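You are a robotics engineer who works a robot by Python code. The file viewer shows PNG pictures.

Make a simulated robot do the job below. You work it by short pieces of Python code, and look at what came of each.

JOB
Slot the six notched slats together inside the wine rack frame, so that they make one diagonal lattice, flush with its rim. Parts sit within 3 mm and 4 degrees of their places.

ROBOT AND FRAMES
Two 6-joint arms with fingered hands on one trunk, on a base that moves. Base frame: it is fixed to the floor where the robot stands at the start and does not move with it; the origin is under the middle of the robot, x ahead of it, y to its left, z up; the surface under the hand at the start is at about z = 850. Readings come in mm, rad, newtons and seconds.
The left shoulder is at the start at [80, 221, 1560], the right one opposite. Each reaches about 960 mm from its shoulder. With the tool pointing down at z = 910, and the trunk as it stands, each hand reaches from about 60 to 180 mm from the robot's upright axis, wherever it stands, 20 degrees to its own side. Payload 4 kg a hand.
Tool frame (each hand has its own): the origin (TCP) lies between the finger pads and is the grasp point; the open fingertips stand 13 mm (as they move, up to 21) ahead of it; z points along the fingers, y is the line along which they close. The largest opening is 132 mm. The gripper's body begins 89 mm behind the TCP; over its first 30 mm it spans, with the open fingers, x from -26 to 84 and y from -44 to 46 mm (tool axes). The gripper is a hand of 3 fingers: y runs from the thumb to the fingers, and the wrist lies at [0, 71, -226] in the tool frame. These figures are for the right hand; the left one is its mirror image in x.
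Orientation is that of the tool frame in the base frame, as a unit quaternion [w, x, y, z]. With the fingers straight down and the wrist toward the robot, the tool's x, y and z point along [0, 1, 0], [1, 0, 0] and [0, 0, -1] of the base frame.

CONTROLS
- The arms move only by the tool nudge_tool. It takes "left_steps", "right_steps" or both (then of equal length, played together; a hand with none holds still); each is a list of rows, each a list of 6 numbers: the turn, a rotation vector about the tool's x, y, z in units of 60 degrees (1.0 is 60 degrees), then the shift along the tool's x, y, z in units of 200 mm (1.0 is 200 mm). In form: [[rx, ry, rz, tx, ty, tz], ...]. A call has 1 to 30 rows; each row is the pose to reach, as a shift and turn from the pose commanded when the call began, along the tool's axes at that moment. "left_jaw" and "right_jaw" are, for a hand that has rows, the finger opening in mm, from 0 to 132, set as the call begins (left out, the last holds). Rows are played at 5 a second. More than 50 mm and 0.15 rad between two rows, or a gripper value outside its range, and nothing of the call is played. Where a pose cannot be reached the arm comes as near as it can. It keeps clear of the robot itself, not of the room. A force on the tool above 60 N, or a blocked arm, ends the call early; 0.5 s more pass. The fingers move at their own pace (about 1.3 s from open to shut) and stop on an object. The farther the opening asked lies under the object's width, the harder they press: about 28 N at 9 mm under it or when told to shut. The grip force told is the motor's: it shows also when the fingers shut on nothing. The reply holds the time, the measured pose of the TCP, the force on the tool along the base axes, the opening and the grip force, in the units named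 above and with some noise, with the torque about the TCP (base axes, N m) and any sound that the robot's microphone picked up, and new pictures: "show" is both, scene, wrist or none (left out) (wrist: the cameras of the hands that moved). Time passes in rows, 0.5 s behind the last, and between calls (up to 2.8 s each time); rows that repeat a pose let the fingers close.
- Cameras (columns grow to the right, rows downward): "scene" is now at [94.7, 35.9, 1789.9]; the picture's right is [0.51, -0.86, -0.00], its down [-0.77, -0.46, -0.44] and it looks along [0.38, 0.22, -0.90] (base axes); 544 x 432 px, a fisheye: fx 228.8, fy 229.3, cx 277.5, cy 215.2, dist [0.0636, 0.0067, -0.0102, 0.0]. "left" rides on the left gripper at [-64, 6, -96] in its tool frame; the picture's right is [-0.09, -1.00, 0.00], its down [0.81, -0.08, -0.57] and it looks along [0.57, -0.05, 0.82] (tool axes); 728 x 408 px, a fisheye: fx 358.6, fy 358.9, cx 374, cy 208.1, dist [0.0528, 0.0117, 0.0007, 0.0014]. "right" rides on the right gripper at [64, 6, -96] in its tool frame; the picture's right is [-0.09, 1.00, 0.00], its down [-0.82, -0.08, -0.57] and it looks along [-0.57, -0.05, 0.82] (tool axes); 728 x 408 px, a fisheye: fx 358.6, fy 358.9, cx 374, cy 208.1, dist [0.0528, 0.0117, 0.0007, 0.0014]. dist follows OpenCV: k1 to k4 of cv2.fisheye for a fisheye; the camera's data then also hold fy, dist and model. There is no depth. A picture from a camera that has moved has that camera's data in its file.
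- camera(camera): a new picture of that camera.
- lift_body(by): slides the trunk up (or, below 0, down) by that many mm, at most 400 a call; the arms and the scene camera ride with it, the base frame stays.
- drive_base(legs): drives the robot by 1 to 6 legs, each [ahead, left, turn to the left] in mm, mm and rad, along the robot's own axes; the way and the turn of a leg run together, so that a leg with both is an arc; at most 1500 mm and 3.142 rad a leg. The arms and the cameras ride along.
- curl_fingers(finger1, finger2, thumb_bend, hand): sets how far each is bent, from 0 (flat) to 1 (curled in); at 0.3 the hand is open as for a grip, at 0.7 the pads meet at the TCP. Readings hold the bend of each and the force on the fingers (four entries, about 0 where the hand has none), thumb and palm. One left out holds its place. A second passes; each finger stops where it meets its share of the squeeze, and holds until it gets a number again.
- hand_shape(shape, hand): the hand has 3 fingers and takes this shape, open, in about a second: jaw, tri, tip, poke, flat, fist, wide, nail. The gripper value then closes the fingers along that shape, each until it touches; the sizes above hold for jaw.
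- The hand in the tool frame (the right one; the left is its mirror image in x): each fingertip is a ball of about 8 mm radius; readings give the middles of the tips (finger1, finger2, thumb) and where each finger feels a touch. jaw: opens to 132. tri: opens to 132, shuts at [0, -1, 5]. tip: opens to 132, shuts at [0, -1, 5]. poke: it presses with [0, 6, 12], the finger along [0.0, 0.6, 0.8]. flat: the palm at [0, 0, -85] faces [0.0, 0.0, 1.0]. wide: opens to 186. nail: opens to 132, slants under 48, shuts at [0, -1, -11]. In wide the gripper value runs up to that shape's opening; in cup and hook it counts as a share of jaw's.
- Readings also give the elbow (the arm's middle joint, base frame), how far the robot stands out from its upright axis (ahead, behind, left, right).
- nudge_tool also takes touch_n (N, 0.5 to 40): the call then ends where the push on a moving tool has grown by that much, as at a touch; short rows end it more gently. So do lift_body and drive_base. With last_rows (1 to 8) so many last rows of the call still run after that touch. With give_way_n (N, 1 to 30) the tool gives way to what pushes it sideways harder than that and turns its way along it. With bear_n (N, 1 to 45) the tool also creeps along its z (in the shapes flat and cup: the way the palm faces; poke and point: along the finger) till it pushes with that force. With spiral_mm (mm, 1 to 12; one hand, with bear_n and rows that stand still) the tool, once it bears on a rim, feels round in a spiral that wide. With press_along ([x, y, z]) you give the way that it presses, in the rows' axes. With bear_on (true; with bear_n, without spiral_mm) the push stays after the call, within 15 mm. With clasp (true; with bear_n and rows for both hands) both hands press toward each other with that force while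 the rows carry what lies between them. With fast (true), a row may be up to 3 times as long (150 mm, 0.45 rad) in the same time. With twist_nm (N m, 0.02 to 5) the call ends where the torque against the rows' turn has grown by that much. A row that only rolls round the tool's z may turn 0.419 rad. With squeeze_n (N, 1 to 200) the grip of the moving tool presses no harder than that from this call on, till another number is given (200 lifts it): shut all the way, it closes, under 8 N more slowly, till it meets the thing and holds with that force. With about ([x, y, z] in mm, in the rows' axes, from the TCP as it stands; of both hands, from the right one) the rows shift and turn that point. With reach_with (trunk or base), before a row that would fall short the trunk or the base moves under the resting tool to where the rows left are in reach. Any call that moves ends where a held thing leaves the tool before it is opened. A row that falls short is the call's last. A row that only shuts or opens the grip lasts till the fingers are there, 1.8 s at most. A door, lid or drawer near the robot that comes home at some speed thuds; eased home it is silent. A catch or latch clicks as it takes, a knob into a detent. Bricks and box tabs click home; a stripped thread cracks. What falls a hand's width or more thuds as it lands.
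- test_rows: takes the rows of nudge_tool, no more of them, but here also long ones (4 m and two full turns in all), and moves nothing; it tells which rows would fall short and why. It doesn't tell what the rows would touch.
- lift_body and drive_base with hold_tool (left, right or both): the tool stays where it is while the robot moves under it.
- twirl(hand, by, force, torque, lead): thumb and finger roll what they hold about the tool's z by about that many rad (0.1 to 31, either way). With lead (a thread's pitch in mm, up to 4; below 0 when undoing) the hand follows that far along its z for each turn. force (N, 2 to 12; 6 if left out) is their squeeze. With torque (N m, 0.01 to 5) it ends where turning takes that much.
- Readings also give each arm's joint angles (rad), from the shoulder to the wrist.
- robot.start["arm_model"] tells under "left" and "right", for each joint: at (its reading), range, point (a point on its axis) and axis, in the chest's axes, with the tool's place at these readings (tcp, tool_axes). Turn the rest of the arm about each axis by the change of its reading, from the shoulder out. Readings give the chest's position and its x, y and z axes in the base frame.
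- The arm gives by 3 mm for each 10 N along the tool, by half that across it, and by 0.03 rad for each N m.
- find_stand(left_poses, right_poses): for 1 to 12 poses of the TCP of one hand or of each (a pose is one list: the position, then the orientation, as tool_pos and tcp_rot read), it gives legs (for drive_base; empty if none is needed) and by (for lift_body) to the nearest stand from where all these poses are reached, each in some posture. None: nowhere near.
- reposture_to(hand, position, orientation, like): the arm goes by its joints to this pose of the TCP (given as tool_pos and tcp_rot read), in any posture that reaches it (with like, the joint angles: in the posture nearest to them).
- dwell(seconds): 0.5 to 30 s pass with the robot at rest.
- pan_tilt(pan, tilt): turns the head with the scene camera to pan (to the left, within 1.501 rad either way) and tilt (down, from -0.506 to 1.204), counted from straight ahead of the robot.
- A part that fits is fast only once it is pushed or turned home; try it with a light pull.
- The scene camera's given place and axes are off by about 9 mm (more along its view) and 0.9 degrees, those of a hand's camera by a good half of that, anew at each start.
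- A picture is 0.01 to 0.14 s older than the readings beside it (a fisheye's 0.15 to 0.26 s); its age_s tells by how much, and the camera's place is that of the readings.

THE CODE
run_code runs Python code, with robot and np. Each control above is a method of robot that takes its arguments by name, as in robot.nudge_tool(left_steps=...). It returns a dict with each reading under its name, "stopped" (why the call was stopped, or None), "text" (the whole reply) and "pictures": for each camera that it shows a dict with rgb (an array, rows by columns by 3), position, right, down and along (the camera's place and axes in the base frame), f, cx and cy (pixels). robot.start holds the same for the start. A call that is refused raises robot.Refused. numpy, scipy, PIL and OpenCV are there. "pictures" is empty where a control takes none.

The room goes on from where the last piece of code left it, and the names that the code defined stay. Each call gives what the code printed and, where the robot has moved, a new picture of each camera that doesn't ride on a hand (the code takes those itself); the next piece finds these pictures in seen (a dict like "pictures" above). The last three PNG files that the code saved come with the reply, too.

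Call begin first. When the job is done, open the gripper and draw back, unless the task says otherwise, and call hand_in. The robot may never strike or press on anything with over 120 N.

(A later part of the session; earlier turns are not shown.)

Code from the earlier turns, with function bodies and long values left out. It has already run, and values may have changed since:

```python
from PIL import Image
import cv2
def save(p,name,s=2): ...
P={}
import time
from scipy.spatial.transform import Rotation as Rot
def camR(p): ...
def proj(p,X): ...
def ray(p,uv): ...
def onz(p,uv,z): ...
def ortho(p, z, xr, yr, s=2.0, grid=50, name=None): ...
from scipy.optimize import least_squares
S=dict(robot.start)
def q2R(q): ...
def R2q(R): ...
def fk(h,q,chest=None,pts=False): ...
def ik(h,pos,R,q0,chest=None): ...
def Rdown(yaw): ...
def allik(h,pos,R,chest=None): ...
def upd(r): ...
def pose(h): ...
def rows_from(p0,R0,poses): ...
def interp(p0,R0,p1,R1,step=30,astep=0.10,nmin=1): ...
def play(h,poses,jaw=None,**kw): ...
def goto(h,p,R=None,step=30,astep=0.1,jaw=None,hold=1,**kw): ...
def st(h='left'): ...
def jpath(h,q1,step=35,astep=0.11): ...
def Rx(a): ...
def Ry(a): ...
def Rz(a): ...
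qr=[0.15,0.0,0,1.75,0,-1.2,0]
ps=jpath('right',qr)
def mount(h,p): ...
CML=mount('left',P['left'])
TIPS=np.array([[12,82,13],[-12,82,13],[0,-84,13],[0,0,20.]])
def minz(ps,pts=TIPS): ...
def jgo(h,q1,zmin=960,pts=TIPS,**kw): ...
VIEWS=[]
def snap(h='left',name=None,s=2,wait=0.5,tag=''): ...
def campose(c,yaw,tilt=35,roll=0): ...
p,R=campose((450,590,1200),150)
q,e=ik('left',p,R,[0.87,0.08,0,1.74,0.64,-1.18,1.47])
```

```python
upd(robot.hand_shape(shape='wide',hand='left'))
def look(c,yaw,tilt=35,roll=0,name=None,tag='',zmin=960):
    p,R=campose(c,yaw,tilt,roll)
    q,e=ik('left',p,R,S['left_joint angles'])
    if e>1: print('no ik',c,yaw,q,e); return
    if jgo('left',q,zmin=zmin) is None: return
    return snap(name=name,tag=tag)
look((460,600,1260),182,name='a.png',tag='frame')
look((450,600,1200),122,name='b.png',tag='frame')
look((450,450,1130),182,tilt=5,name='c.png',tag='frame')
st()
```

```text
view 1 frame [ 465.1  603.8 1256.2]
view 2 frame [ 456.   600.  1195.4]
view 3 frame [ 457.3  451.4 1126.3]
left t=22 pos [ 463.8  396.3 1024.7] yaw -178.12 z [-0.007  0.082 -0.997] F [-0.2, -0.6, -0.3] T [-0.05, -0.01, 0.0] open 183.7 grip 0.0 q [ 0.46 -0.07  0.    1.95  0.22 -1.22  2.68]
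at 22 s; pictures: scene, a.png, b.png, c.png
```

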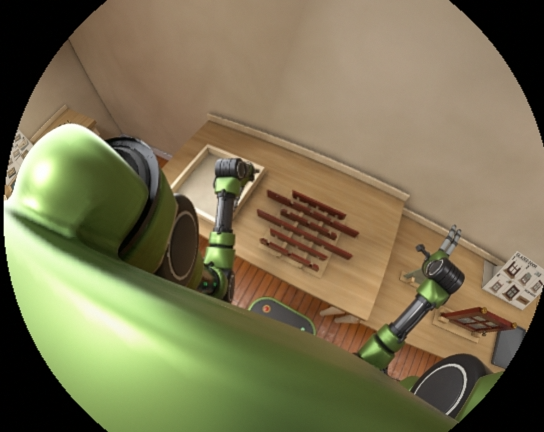

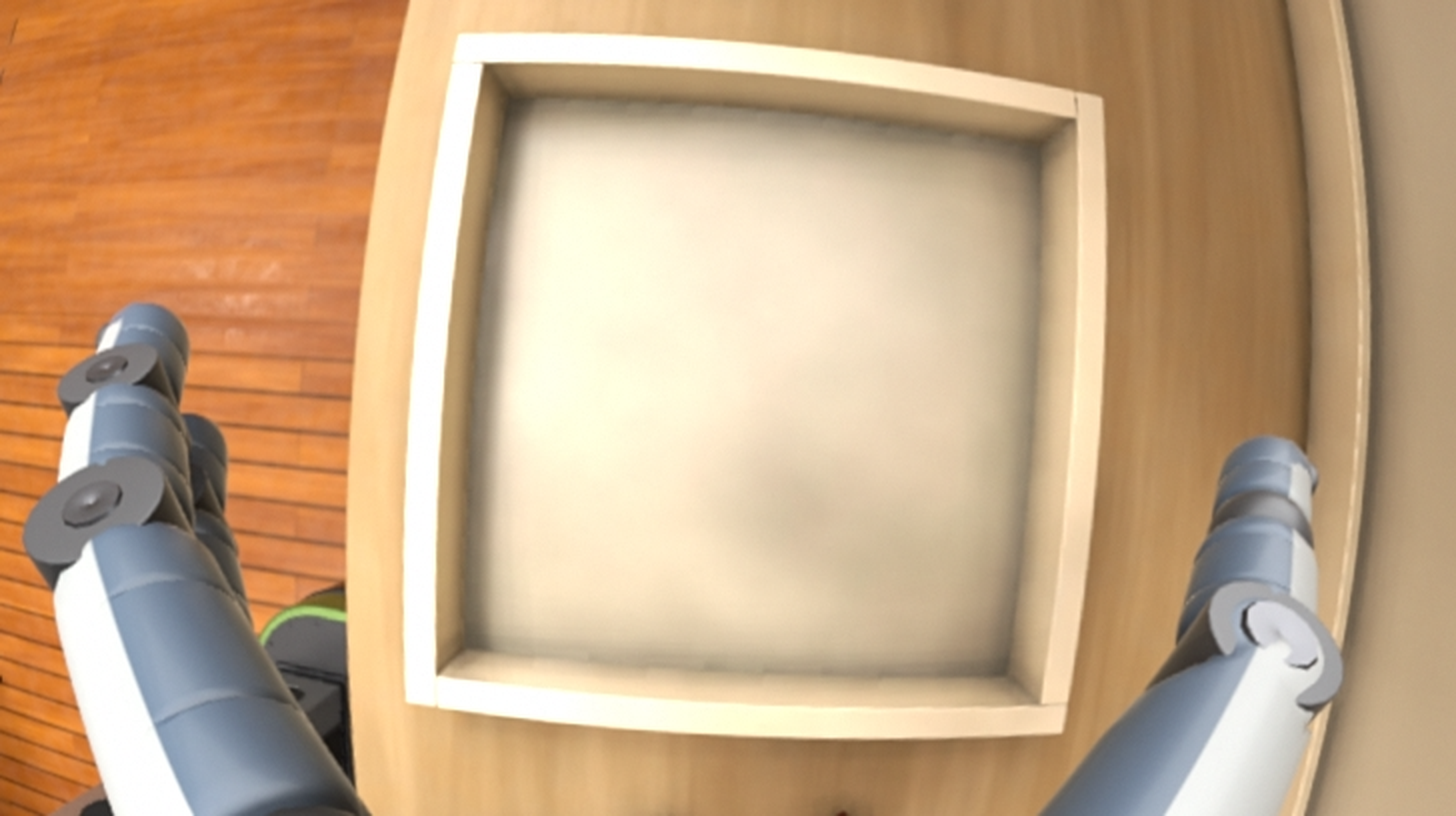

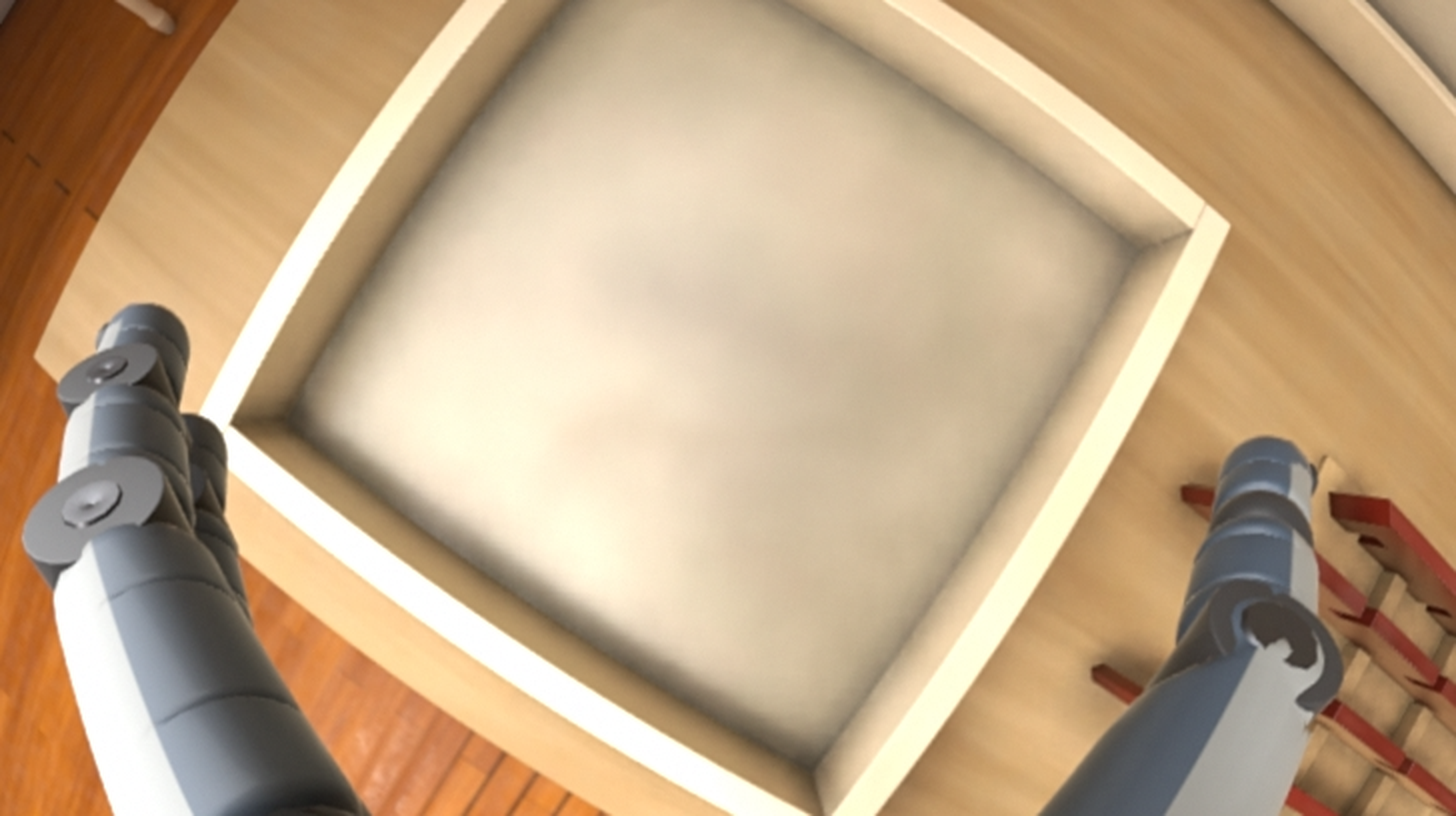

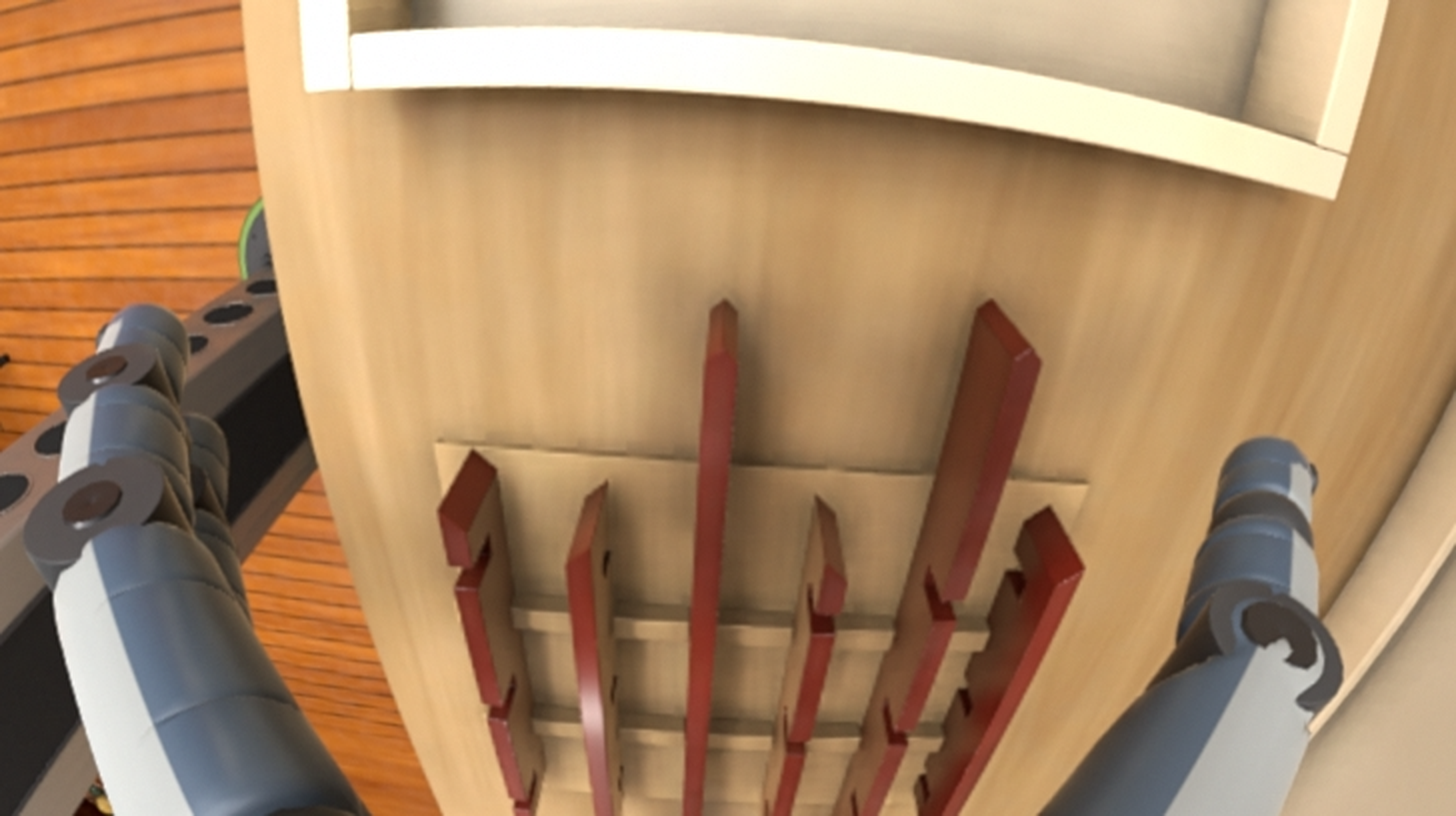

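```python
look((480,200,1200),135,tilt=20,name='a.png',tag='slat')
look((490,130,1200),92,name='b.png',tag='slat')
look((420,130,1130),92,tilt=35,name='c.png',tag='slat')
st()
```

```text
view 4 slat [ 486.7  200.4 1197.2]
view 5 slat [ 494.5  128.9 1196.5]
view 6 slat [ 425.   129.8 1127.3]
left t=30 pos [ 428.1  124.7 1011.3] yaw 92.03 z [ 0.57   0.02  -0.821] F [0.3, 0.2, -0.3] T [0.0, -0.02, 0.01] open 183.7 grip 0.0 q [-0.14 -0.44  0.    2.1   0.69 -1.06  1.36]
at 30 s; pictures: scene, a.png, b.png, c.png
```

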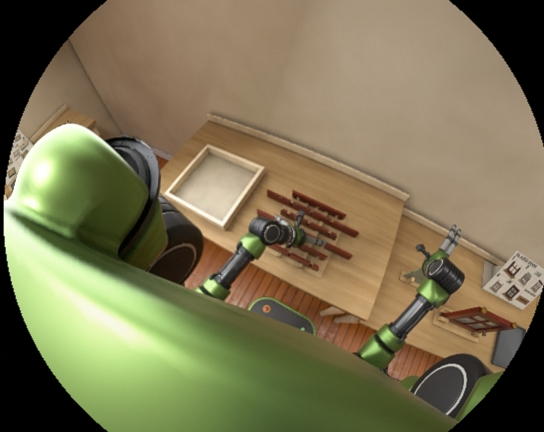

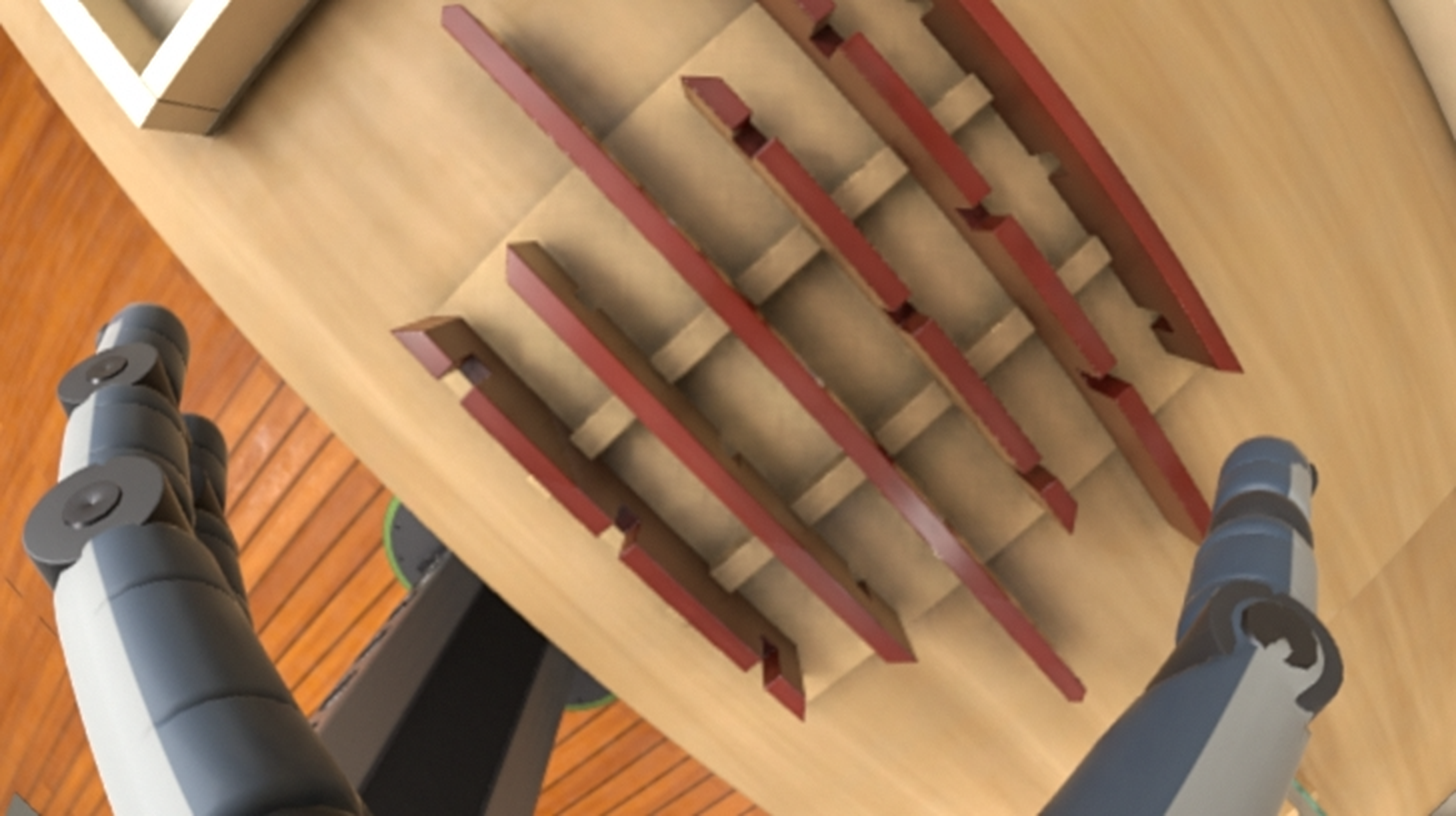

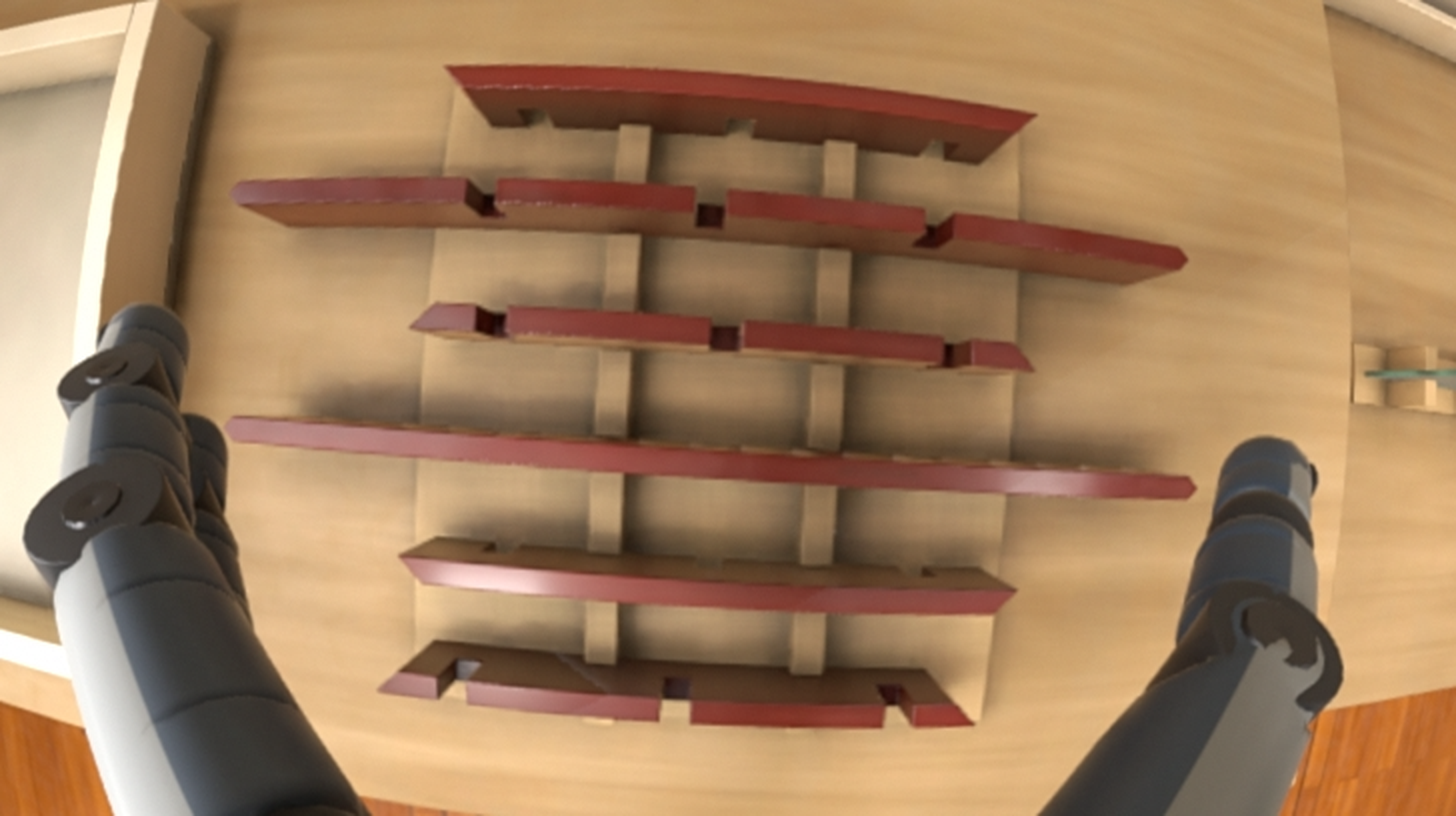

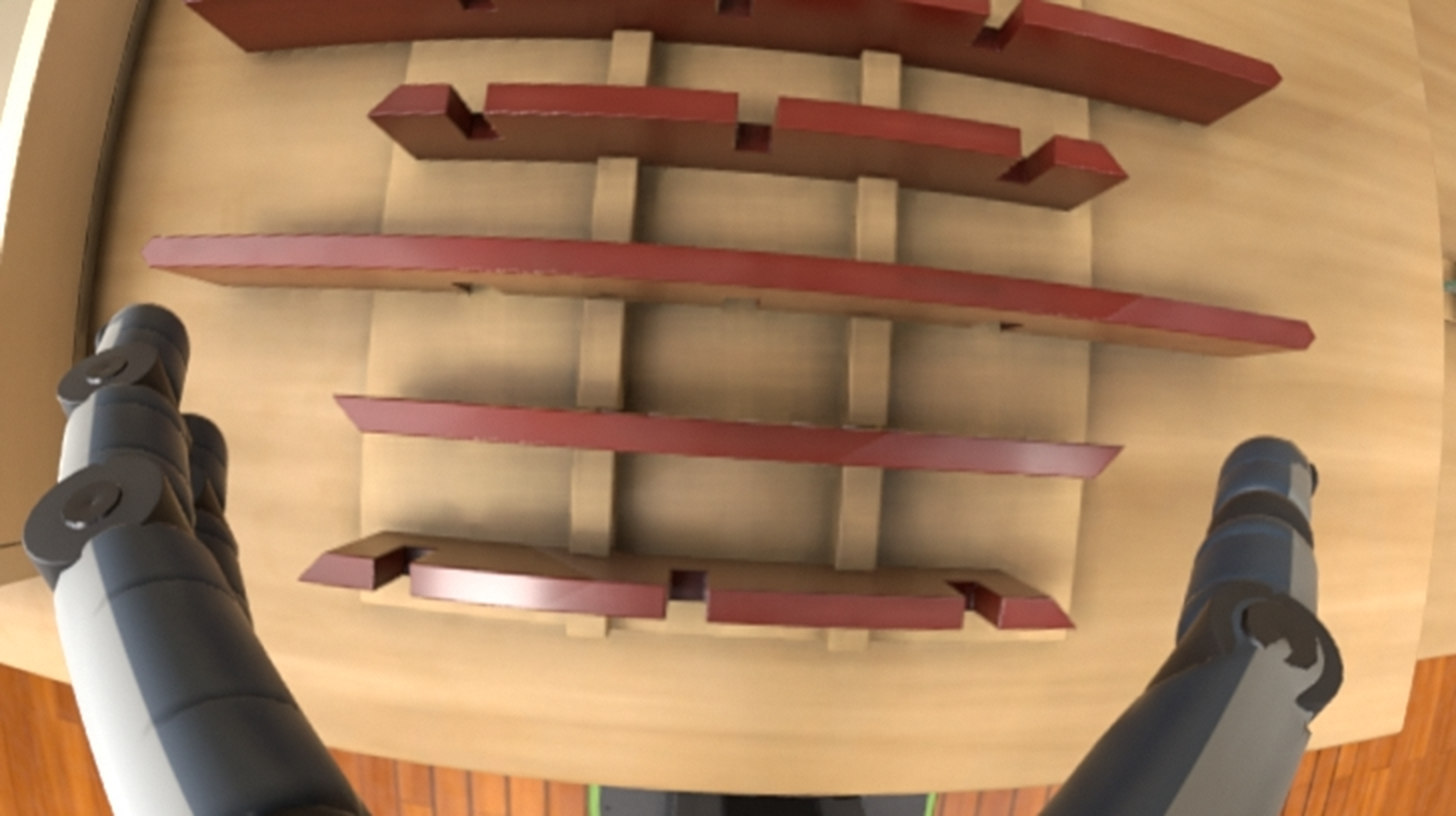

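```python
obs={5:{'1L':(378,691),'1R':(975,724),'2L':(400,555),'2R':(1016,590),'3L':(225,428),'3R':(1197,488),'4L':(409,328),'4R':(1034,372),'5L':(230,193),'5R':(1189,259),'6L':(445,67),'6R':(1037,115)},
6:{'1L':(299,580),'1R':(1075,628),'2L':(334,396),'2R':(1124,446),'3L':(141,253),'3R':(1316,338),'4L':(368,115),'4R':(1129,177),'5R':(1282,78)},
4:{'1L':(391,332),'1R':(804,720),'2L':(508,244),'2R':(916,660),'3L':(444,7),'3R':(1083,700),'4L':(682,77),'4R':(1072,533),'6R':(1243,372),'oNR':(141,126)},
3:{'1L':(438,511),'6L':(1084,568),'5L':(1032,348),'oNR':(305,92),'oFR':(1335,199),'iFR':(1317,146),'iNR':(351,35)},
1:{'oNL':(458,34),'oFL':(1103,97),'oFR':(1063,733),'oNR':(407,703),'iNL':(484,64),'iFL':(1076,119),'iFR':(1041,704),'iNR':(437,676)},
0:{'oNL':(238,170),'iNL':(277,180),'oFR':(1252,477),'iFR':(1217,462)},
2:{'oFR':(1230,225),'iFR':(1192,231),'iNL':(230,424)}}
def corr(p,c):
    q=dict(p); R=camR(p); q['position']=p['position']+R.T@c[:3]
    R2=Rot.from_rotvec(c[3:6]).as_matrix()@R; q['right'],q['down'],q['along']=R2
    return q
names=sorted({k for o in obs.values() for k in o if k not in('oFL','iFL')})
X0=[]
for n in names:
    v=[i for i in obs if n in obs[i]][0]; X0.append(onz(VIEWS[v],np.array(obs[v][n])/2-.25,910))
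def f(x):
    c=x[:6]; X=x[6:].reshape(-1,3); r=[]
    for v in obs:
        p=corr(VIEWS[v],c)
        for n,uv in obs[v].items():
            if n in names: r+=list(proj(p,X[names.index(n)])-(np.array(uv)/2-.25))
    return np.r_[r,c[:3]/6*.5,c[3:]/0.01*.5]
r=least_squares(f,np.r_[np.zeros(6),np.ravel(X0)],x_scale='jac')
CAL=r.x[:6]; print(CAL,np.degrees(CAL[3:]),np.std(r.fun)); 
XX=dict(zip(names,r.x[6:].reshape(-1,3)))
for n in names: print(n,XX[n])
for n in ('oFL','iFL'): print(n,onz(corr(VIEWS[1],CAL),np.array(obs[1][n])/2-.25,XX['iFR'][2]))
for i in '123456':
    a,b=XX[i+'L'],XX[i+'R']; print(i,np.linalg.norm(a-b),(a+b)/2,np.degrees(np.arctan2(*(a-b)[[1,0]])))
print(np.round(r.fun,1))
```

```text
[ 3.531 -0.34  -6.269 -0.001 -0.    -0.006] [-0.068 -0.016 -0.353] 0.5353869972062768
1L [352.829 264.366 906.825]
1R [362.152 -12.021 901.942]
2L [418.184 254.913 906.042]
2R [429.332 -18.656 907.154]
3L [463.756 350.621 907.123]
3R [ 482.295 -113.781  904.719]
4L [516.986 258.158 907.5  ]
4R [527.738 -15.159 906.964]
5L [575.088 365.185 906.003]
5R [593.478 -97.892 905.386]
6L [638.688 262.63  904.891]
6R [651.523 -14.471 900.251]
iFR [666.786 462.223 907.217]
iNL [324.08  777.251 910.908]
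iNR [335.226 448.848 906.648]
oFR [683.473 445.684 908.814]
oNL [301.436 798.988 904.114]
oNR [319.244 431.041 909.929]
oFL [669.165 811.032 907.217]
iFL [651.31  792.49  907.217]
1 276.5873647364658 [357.49  126.172 904.384] 91.93194604926497
2 273.7987975498374 [423.758 118.129 906.598] 92.33343842433386
3 464.7782798845058 [473.025 118.42  905.921] 92.28601204143058
4 273.528944053304 [522.362 121.499 907.232] 92.2527436193116
5 463.44232614468774 [584.283 133.646 905.694] 92.27413490129706
6 277.4365672855627 [645.105 124.08  902.571] 92.65200501999774
[-1.2  0.  -0.4 -0.1 -1.3  0.2 -0.6 -0.2 -1.3  0.2 -0.4 -0.4 -0.8 -0.  -0.6 -1.1 -0.1 -0.5 -1.  -0.5 -0.1 -0.3  0.  -0.2  0.8  0.   0.6  0.2  0.8 -0.   0.1
  0.4  1.  -0.3  0.3  0.2  0.6 -0.1  0.3  0.3  0.9  0.4  0.8 -0.5 -0.2 -0.4  0.3  0.2  0.6  0.1 -0.   0.3 -0.1  0.1 -0.1  0.1 -0.4  0.8 -0.2  0.1 -0.3  0.3
 -0.8  0.2 -0.2 -0.1 -0.4 -0.  -0.2  0.  -0.1 -0.2 -0.7 -0.7 -0.4  0.2  1.  -0.2  0.8 -0.2  0.7 -0.1  1.3 -0.3  1.1  0.5  0.7 -0.3 -0.6  0.6  0.2 -0.  -0.8
 -0.2 -0.9  0.2  0.8  0.5  1.1 -0.4 -0.5  1.2  0.3 -0.  -0.5 -0.1 -0.  -0.3]
at 30 s; pictures: none, as the robot has not moved
```

```python
lib=r'''
from scipy.ndimage import map_coordinates, gaussian_filter
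# ---- geometry: local slat frame u (length), v (normal; + = long side of the trapezoid), w (up, 0 at top)
def slat_geom(G,long,up):
    t=G['t']/2; H=G['H']; n=G['n']/2; P_=G['p']; D=G['D']
    if long:
        L=G['Ll']/2; endp=[(L-t,-t),(L,0),(L-t,t)]
    else:
        L=G['Ls']/2; endp=[(L-2*t,-t),(L,t)]
    endm=[(-u,v) for u,v in endp][::-1]
    cuts=[-P_-n,-P_+n,-n,n,P_-n,P_+n]
    pieces=[endm+[(cuts[0],-t),(cuts[0],t)],[(cuts[1],t),(cuts[1],-t),(cuts[2],-t),(cuts[2],t)],[(cuts[3],t),(cuts[3],-t),(cuts[4],-t),(cuts[4],t)],[(cuts[5],t),(cuts[5],-t)]+endp]
    whole=endm+endp
    zn,zs=(0,-H) if up else (-H,0)   # notched face, solid face
    zm=-D if up else -H+D
    segs=[]
    def ring(poly,z):
        for i in range(len(poly)): segs.append([(*poly[i],z),(*poly[(i+1)%len(poly)],z)])
    for pc in pieces: ring(pc,zn)
    ring(whole,zs)
    for u,v in whole: segs.append([(u,v,0),(u,v,-H)])
    for c in cuts:
        for v in(-t,t): segs.append([(c,v,zn),(c,v,zm)])
    for k in range(3):
        for v in(-t,t): segs.append([(cuts[2*k],v,zm),(cuts[2*k+1],v,zm)])
    prisms=[(pc,min(zn,zm),max(zn,zm)) for pc in pieces]+[(whole,min(zs,zm),max(zs,zm))]
    return np.array(segs,float),prisms
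def frame_geom(G):
    a=G['ax']/2; b=G['ay']/2; w=G['w']; segs=[]
    for (x,y) in [(a,b),(a+w,b+w)]:
        c=[(x,y,0),(-x,y,0),(-x,-y,0),(x,-y,0)]
        for i in range(4): segs.append([c[i],c[(i+1)%4]])
    def box(x0,x1,y0,y1): return ([(x0,y0),(x1,y0),(x1,y1),(x0,y1)],-60,0)
    return np.array(segs,float),[box(a,a+w,-b-w,b+w),box(-a-w,-a,-b-w,b+w),box(-a,a,b,b+w),box(-a,a,-b-w,-b)]
def occluded(cam,X,prisms,T):
    R,t=T; c=(cam-t)@R; Y=(X-t)@R; d=Y-c; occ=np.zeros(len(X),bool)
    for poly,z0,z1 in prisms:
        poly=np.array(poly,float); cen=poly.mean(0); N=[(0,0,1.),(0,0,-1.)]; Dd=[z1,-z0]
        for i in range(len(poly)):
            e=poly[(i+1)%len(poly)]-poly[i]; n=np.array([e[1],-e[0]]); n/=np.linalg.norm(n)
            if n@(cen-poly[i])>0: n=-n
            N.append((*n,0)); Dd.append(n@poly[i])
        N=np.array(N); Dd=np.array(Dd)-0.05
        den=d@N.T; num=Dd-N@c
        with np.errstate(divide='ignore',invalid='ignore'): tt=num/den
        t0=np.where(den<0,tt,-np.inf).max(1); t1=np.where(den>0,tt,np.inf).min(1)
        occ|=(t0<t1)&(t0<1)&(t1>0)
    return occ
def fingermask(p):
    if 'fm' in p: return p['fm']
    im=gaussian_filter(p['rgb'].astype(float),(1,1,0)); r,g,b=im[...,0],im[...,1],im[...,2]
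    m=((r<g*1.08)&(b>0.9*r)&(g<170)).astype(np.uint8)
    m=cv2.morphologyEx(m,cv2.MORPH_OPEN,np.ones((5,5),np.uint8))
    m=cv2.morphologyEx(m,cv2.MORPH_CLOSE,np.ones((25,25),np.uint8))
    p['fm']=cv2.dilate(m,cv2.getStructuringElement(cv2.MORPH_ELLIPSE,(19,19)))>0
    if 'xmask' in p: p['fm']|=p['xmask']
    return p['fm']
def search(p,uv,nrm,rng):
    tan=np.stack([-nrm[:,1],nrm[:,0]],-1)
    s=np.arange(-rng-1.5,rng+1.51,0.25); prof=0
    if 'fl' not in p: p['fl']=p['rgb'].astype(float)
    for k in(-1.5,-.5,.5,1.5):
        q=uv[:,None,:]+s[None,:,None]*nrm[:,None,:]+k*tan[:,None,:]
        prof=prof+np.stack([map_coordinates(p['fl'][...,c],[q[...,1],q[...,0]],order=1,mode='nearest') for c in range(3)],-1)/4
    g=np.linalg.norm(gaussian_filter(prof,(0,2.5,0),order=(0,1,0),mode='nearest'),axis=-1)*4
    pk=(g[:,1:-1]>=g[:,:-2])&(g[:,1:-1]>g[:,2:])&(np.abs(s[1:-1])<=rng)
    sc=np.where(pk,g[:,1:-1]**0.5*np.exp(-.5*(s[1:-1]/(0.8*rng))**2),0)
    i=sc.argmax(1)+1; a=np.arange(len(uv)); ok=sc.max(1)>0
    y0,y1,y2=g[a,i-1],g[a,i],g[a,i+1]
    off=s[i]+0.25*0.5*(y0-y2)/np.minimum(y0-2*y1+y2,-1e-6)
    return off,np.where(ok,y1,0)
def efit(x0,sig,objs,cam,views,rngs=(4,3,2,1.5),sp=6,gmin=5,verbose=True,use=None):
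    """x0: dict of params; sig: prior sigma of the free ones; objs(x,vi)->{name:(segs,prisms,(R,t))}; cam(x,vi)->camera"""
    x=dict(x0); keys=list(sig); sg=np.array([sig[k] for k in keys]); xp=np.array([x0[k] for k in keys])
    for rng in rngs:
        data=[]
        for vi in views:
            p=cam(x,vi); O=objs(x,vi); fm=fingermask(VIEWS[vi]); h,w=fm.shape; ent={}
            for nm,(segs,pr,T) in O.items():
                if use is not None and not use(nm,vi): continue
                W=segs@T[0].T+T[1]; si=[];tt=[]
                for k,sgm in enumerate(W):
                    n=int(np.clip(np.linalg.norm(np.diff(proj(p,sgm),axis=0))/sp,1,60)); si+=[k]*n; tt+=list((np.arange(n)+.5)/n)
                si=np.array(si);tt=np.array(tt)[:,None]
                X=W[si,0]*(1-tt)+W[si,1]*tt; uv=proj(p,X); e=W[si,1]-W[si,0]; e/=np.linalg.norm(e,axis=1)[:,None]
                d=proj(p,X+e*.5)-uv; ln=np.linalg.norm(d,axis=1); d/=ln[:,None]; nr=np.stack([-d[:,1],d[:,0]],-1)
                ok=(uv[:,0]>4)&(uv[:,0]<w-5)&(uv[:,1]>4)&(uv[:,1]<h-5)&(ln*2*np.linalg.norm(W[si,1]-W[si,0],axis=1)>5)
                ok[ok]&=~fm[uv[ok,1].round().astype(int),uv[ok,0].round().astype(int)]
                for n2,(s2,p2,T2) in O.items():
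                    if ok.any(): ok[ok]&=~occluded(p['position'],X[ok],p2,T2)
                if ok.any(): ent[nm]=[si[ok],tt[ok],uv[ok],nr[ok]]
            if not ent: continue
            # drop samples with another, parallel visible edge too near
            AU=np.concatenate([e[2] for e in ent.values()]); AN=np.concatenate([e[3] for e in ent.values()])
            for nm,(si,tt,uv,nr) in ent.items():
                dd=AU[None]-uv[:,None]; dn=np.abs((dd*nr[:,None]).sum(-1)); dt=np.abs(dd[...,0]*nr[:,None,1]-dd[...,1]*nr[:,None,0])
                near=((dn>0.5)&(dn<3.0)&(dt<sp*.6)&(np.abs(nr@AN.T)>.9)).any(1)
                off,g=search(VIEWS[vi],uv,nr,rng); ok=(g>gmin)&~near
                if ok.any(): data.append((vi,nm,si[ok],tt[ok],(uv+off[:,None]*nr)[ok],nr[ok],np.minimum(g[ok]/20,1)**.5))
        def res(z):
            xx=dict(x); xx.update(zip(keys,xp+z*sg)); out=[]; last=None
            for vi,nm,si,tt,uv,nr,wt in data:
                if vi!=last: p=cam(xx,vi); O=objs(xx,vi); last=vi
                segs,pr,T=O[nm]; X=(segs[si,0]*(1-tt)+segs[si,1]*tt)@T[0].T+T[1]
                out.append(((proj(p,X)-uv)*nr).sum(1)*wt)
            return np.concatenate(out)
        z=(np.array([x[k] for k in keys])-xp)/sg
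        r0=res(z); J=np.stack([(res(z+1e-3*np.eye(len(z))[k])-r0)/1e-3 for k in range(len(z))],1); dz=np.zeros(len(z))
        for it in range(12):
            rr=r0+J@dz; w=1/(1+(rr/max(.4,rng/5))**2)/1.0**2
            A=J.T@(J*w[:,None])+np.eye(len(z)); dz=np.linalg.solve(A,-J.T@(w*r0)-z)
        z=z+dz; x.update(zip(keys,xp+z*sg))
    rr=res(z); sd=dict(zip(keys,np.sqrt(np.diag(np.linalg.inv(A)))*sg))
    if verbose: print('n',len(rr),'median|r| %.2f'%np.median(np.abs(rr)),'frac>1: %.2f'%np.mean(np.abs(rr)>1))
    return x,sd,data
def overlay(x,objs,cam,vi,name,s=2,crop=None,dot=1.5):
    p=cam(x,vi); O=objs(x,vi); im=Image.fromarray(VIEWS[vi]['rgb']); im=im.resize((im.width*s,im.height*s),Image.LANCZOS); a=np.array(im)
    for nm,(segs,pr,T) in O.items():
        W=segs@T[0].T+T[1]
        X=np.concatenate([w[0]+(w[1]-w[0])*np.linspace(0,1,int(np.linalg.norm(w[1]-w[0])/dot)+2)[:,None] for w in W])
        ok=np.ones(len(X),bool)
        for n2,(s2,p2,T2) in O.items(): ok&=~occluded(p['position'],X,p2,T2)
        uv=np.round((proj(p,X[ok])+.5)*s-.5).astype(int)
        uv=uv[(uv[:,0]>=0)&(uv[:,0]<a.shape[1])&(uv[:,1]>=0)&(uv[:,1]<a.shape[0])]
        a[uv[:,1],uv[:,0]]=(0,255,255) if nm!='F' else (0,0,255)
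    im=Image.fromarray(a)
    if crop: im=im.crop([c*s for c in crop])
    im.save(name)
'''
open('lib.py','w').write(lib); exec(lib)
KIND={'1':(0,1),'2':(0,0),'3':(1,0),'4':(0,1),'5':(1,1),'6':(0,0)}  # long, notches up
from functools import lru_cache
GK=['t','H','n','p','D','Ll','Ls']
@lru_cache(200)
def sg_(vals,l,u): return slat_geom(dict(zip(GK,vals)),l,u)
def slatT(x,i):
    # yaw = heading of local v (long side)
    return Rz(x[i+'yaw']-90)@Rx(x[i+'lean'])@Ry(x[i+'pitch']),np.array([x[i+'x'],x[i+'y'],x[i+'z']+x['dz']])
def objs(x,vi):
    O={}
    for i in '123456': O[i]=(*sg_(tuple(x[k] for k in GK),*KIND[i]),slatT(x,i))
    O['F']=(*frame_geom(x),(Rz(x['Fyaw']),np.array([x['Fx'],x['Fy'],x['Fz']])))
    return O
def cam(x,vi):
    c=np.array([x['c%d'%k]+x.get('v%d_%d'%(vi,k),0) for k in range(6)]); q=corr(VIEWS[vi],c)
    q['f']=q['f']*x['fs']; q['fy']=q['fy']*x['fs']; q['cx']=q['cx']+x['dcx']; q['cy']=q['cy']+x['dcy']; return q
M=dict(t=12,H=50,n=14.5,p=96,D=25,Ll=464,Ls=274,ax=331,ay=331,w=18,Fx=493.5,Fy=620.5,Fz=907.5,Fyaw=2.3,dz=0,fs=1,dcx=0,dcy=0)
for k in range(6): M['c%d'%k]=CAL[k]
for i in '123456':
    c=(XX[i+'L']+XX[i+'R'])/2; yaw=2.3+(180 if i in '14' else 0)
    if not KIND[i][0]: c=c-6*Rz(yaw)[:,0]
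    M.update({i+'x':c[0],i+'y':c[1],i+'z':906,i+'yaw':yaw,i+'lean':0,i+'pitch':0})
overlay(M,objs,cam,5,'a.png'); overlay(M,objs,cam,6,'b.png'); overlay(M,objs,cam,1,'c.png')
```

```text
at 30 s; pictures: a.png, b.png, c.png
```

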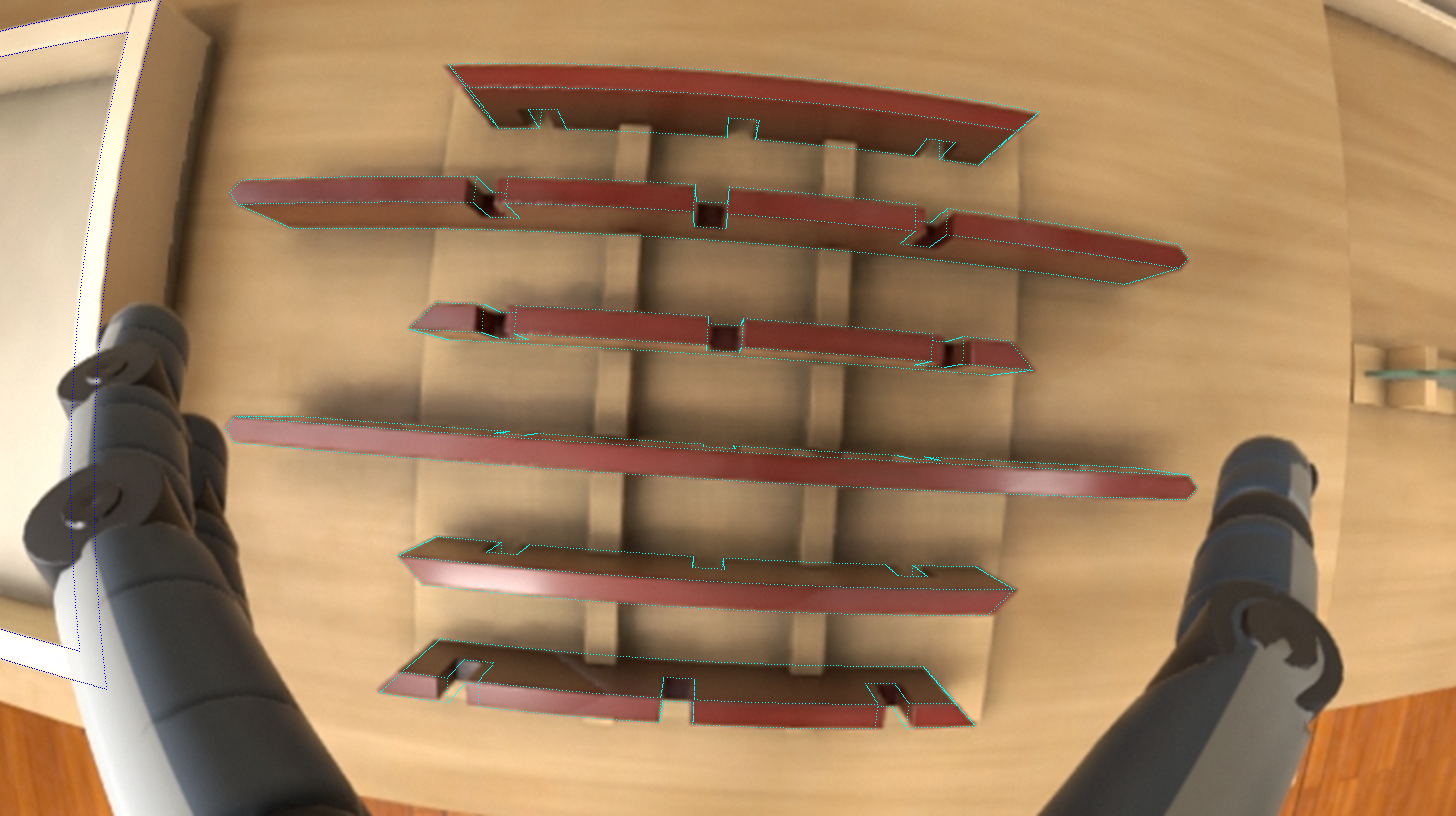

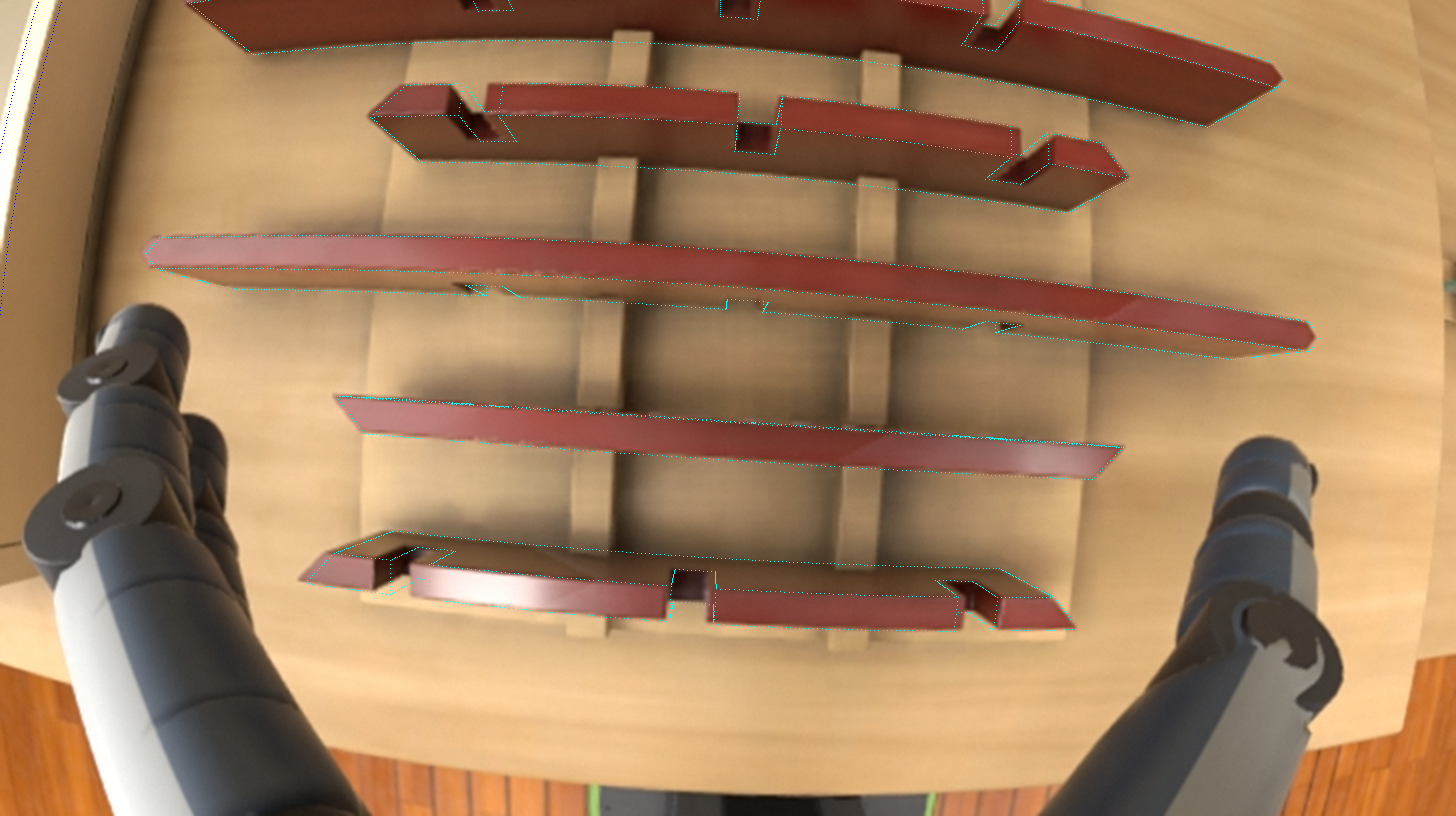

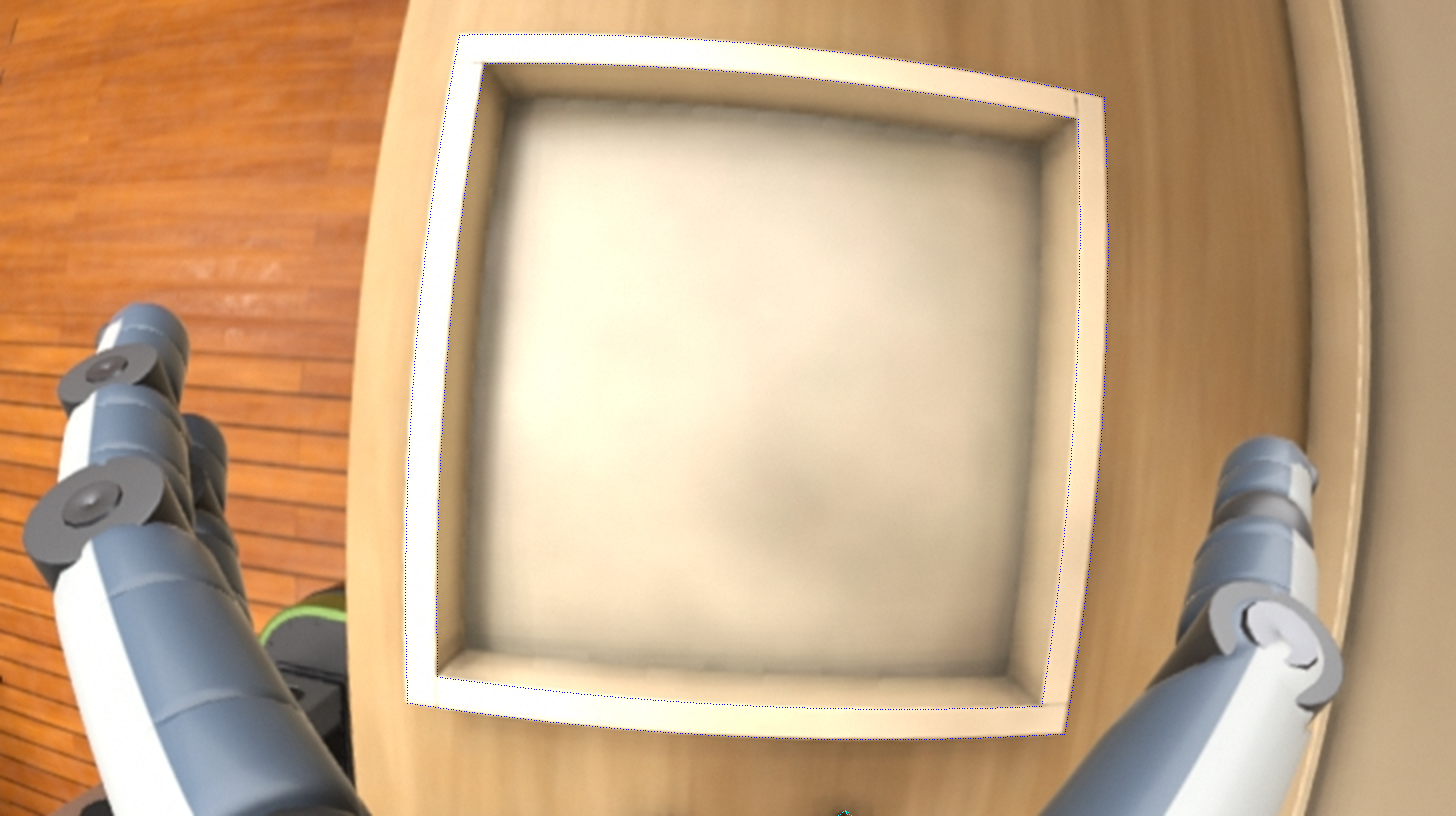

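```python
def polymask(polys):
    m=np.zeros((408,728),np.uint8)
    for pl in polys: cv2.fillPoly(m,[np.round(np.array(pl)/2).astype(np.int32)],1)
    return cv2.dilate(m,np.ones((7,7),np.uint8))>0
MW=polymask([[(15,520),(55,370),(95,320),(150,295),(195,330),(200,410),(235,430),(260,620),(375,816),(130,816)],[(1030,816),(1170,640),(1215,460),(1270,428),(1325,460),(1325,590),(1350,680),(1290,816)]])
MJ=polymask([[(120,480),(205,330),(300,255),(360,280),(385,400),(360,620),(425,816),(145,816)],[(990,816),(1060,640),(1065,400),(1110,365),(1170,390),(1260,600),(1225,816)]])
VIEWS[0]['fm']=MJ
for v in VIEWS[1:]: v['fm']=MW
def viewsig(views,sp=0.4,sr=0.1):
    d={}
    for vi in views:
        for k in range(6): d['v%d_%d'%(vi,k)]=sp if k<3 else np.radians(sr); M.setdefault('v%d_%d'%(vi,k),0)
    return d
M['p']=98
sig=dict(t=1,H=3,n=1,p=4,D=3,Ll=4,Ls=4,ax=4,ay=4,w=1,Fx=4,Fy=4,Fz=4,Fyaw=1,dz=4,fs=0.01,dcx=2,dcy=2)
for k in range(6): sig['c%d'%k]=5 if k<3 else .01
for i in '123456': sig.update({i+'x':3,i+'y':3,i+'yaw':1,i+'lean':.3})
sig.update(viewsig(range(7)))
t0=time.time(); M1,sd,data=efit(M,sig,objs,cam,range(7),rngs=(4,3,2,1.5,1.5)); print(time.time()-t0)
def show(M1,sd):
    print({k:(round(float(M1[k]),3),round(float(sd[k]),3)) for k in sd if k[0]!='v'})
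    for vi in sorted({int(k[1:].split('_')[0]) for k in sd if k[0]=='v'}):
        c=np.array([M1['v%d_%d'%(vi,k)] for k in range(6)]); print(vi,c[:3],np.degrees(c[3:]))
show(M1,sd)
overlay(M1,objs,cam,6,'a.png',s=4,crop=(130,20,480,330))
```

```text
n 4436 median|r| 0.14 frac>1: 0.02
6.024745464324951
{'t': (11.557, 0.054), 'H': (49.049, 0.28), 'n': (13.506, 0.18), 'p': (100.211, 0.196), 'D': (25.079, 0.381), 'Ll': (464.25, 0.881), 'Ls': (275.709, 0.517), 'ax': (330.109, 0.5), 'ay': (329.991, 0.522), 'w': (18.201, 0.066), 'Fx': (495.034, 0.669), 'Fy': (620.632, 0.552), 'Fz': (908.241, 1.387), 'Fyaw': (2.099, 0.077), 'dz': (0.719, 1.394), 'fs': (0.999, 0.001), 'dcx': (-0.759, 0.922), 'dcy': (-0.498, 0.575), 'c0': (3.769, 0.601), 'c1': (-0.581, 0.532), 'c2': (-5.941, 1.34), 'c3': (-0.001, 0.001), 'c4': (-0.001, 0.002), 'c5': (-0.009, 0.001), '1x': (363.796, 0.47), '1y': (127.236, 0.538), '1yaw': (182.112, 0.084), '1lean': (-0.198, 0.16), '2x': (418.103, 0.485), '2y': (116.699, 0.615), '2yaw': (2.111, 0.085), '2lean': (0.336, 0.182), '3x': (473.289, 0.512), '3y': (118.715, 0.699), '3yaw': (2.082, 0.077), '3lean': (-0.12, 0.148), '4x': (528.358, 0.558), '4y': (120.875, 0.623), '4yaw': (182.108, 0.083), '4lean': (0.136, 0.148), '5x': (583.77, 0.615), '5y': (133.458, 0.653), '5yaw': (2.063, 0.079), '5lean': (-0.029, 0.155), '6x': (638.339, 0.695), '6y': (124.738, 0.724), '6yaw': (2.091, 0.092), '6lean': (0.16, 0.188)}
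0 [-0.019 -0.126  0.774] [-0.038  0.047  0.013]
1 [ 0.31   0.043 -0.035] [ 0.019 -0.133 -0.024]
2 [-0.038  0.261 -0.837] [0.02  0.034 0.029]
3 [-0.308 -0.002 -0.208] [0.037 0.063 0.04 ]
4 [ 0.125 -0.033  0.496] [ 0.017  0.009 -0.063]
5 [-0.305 -0.141 -0.193] [-0.05   0.054  0.031]
6 [ 0.236 -0.004  0.004] [-0.005 -0.074 -0.031]
at 30 s; pictures: a.png
```

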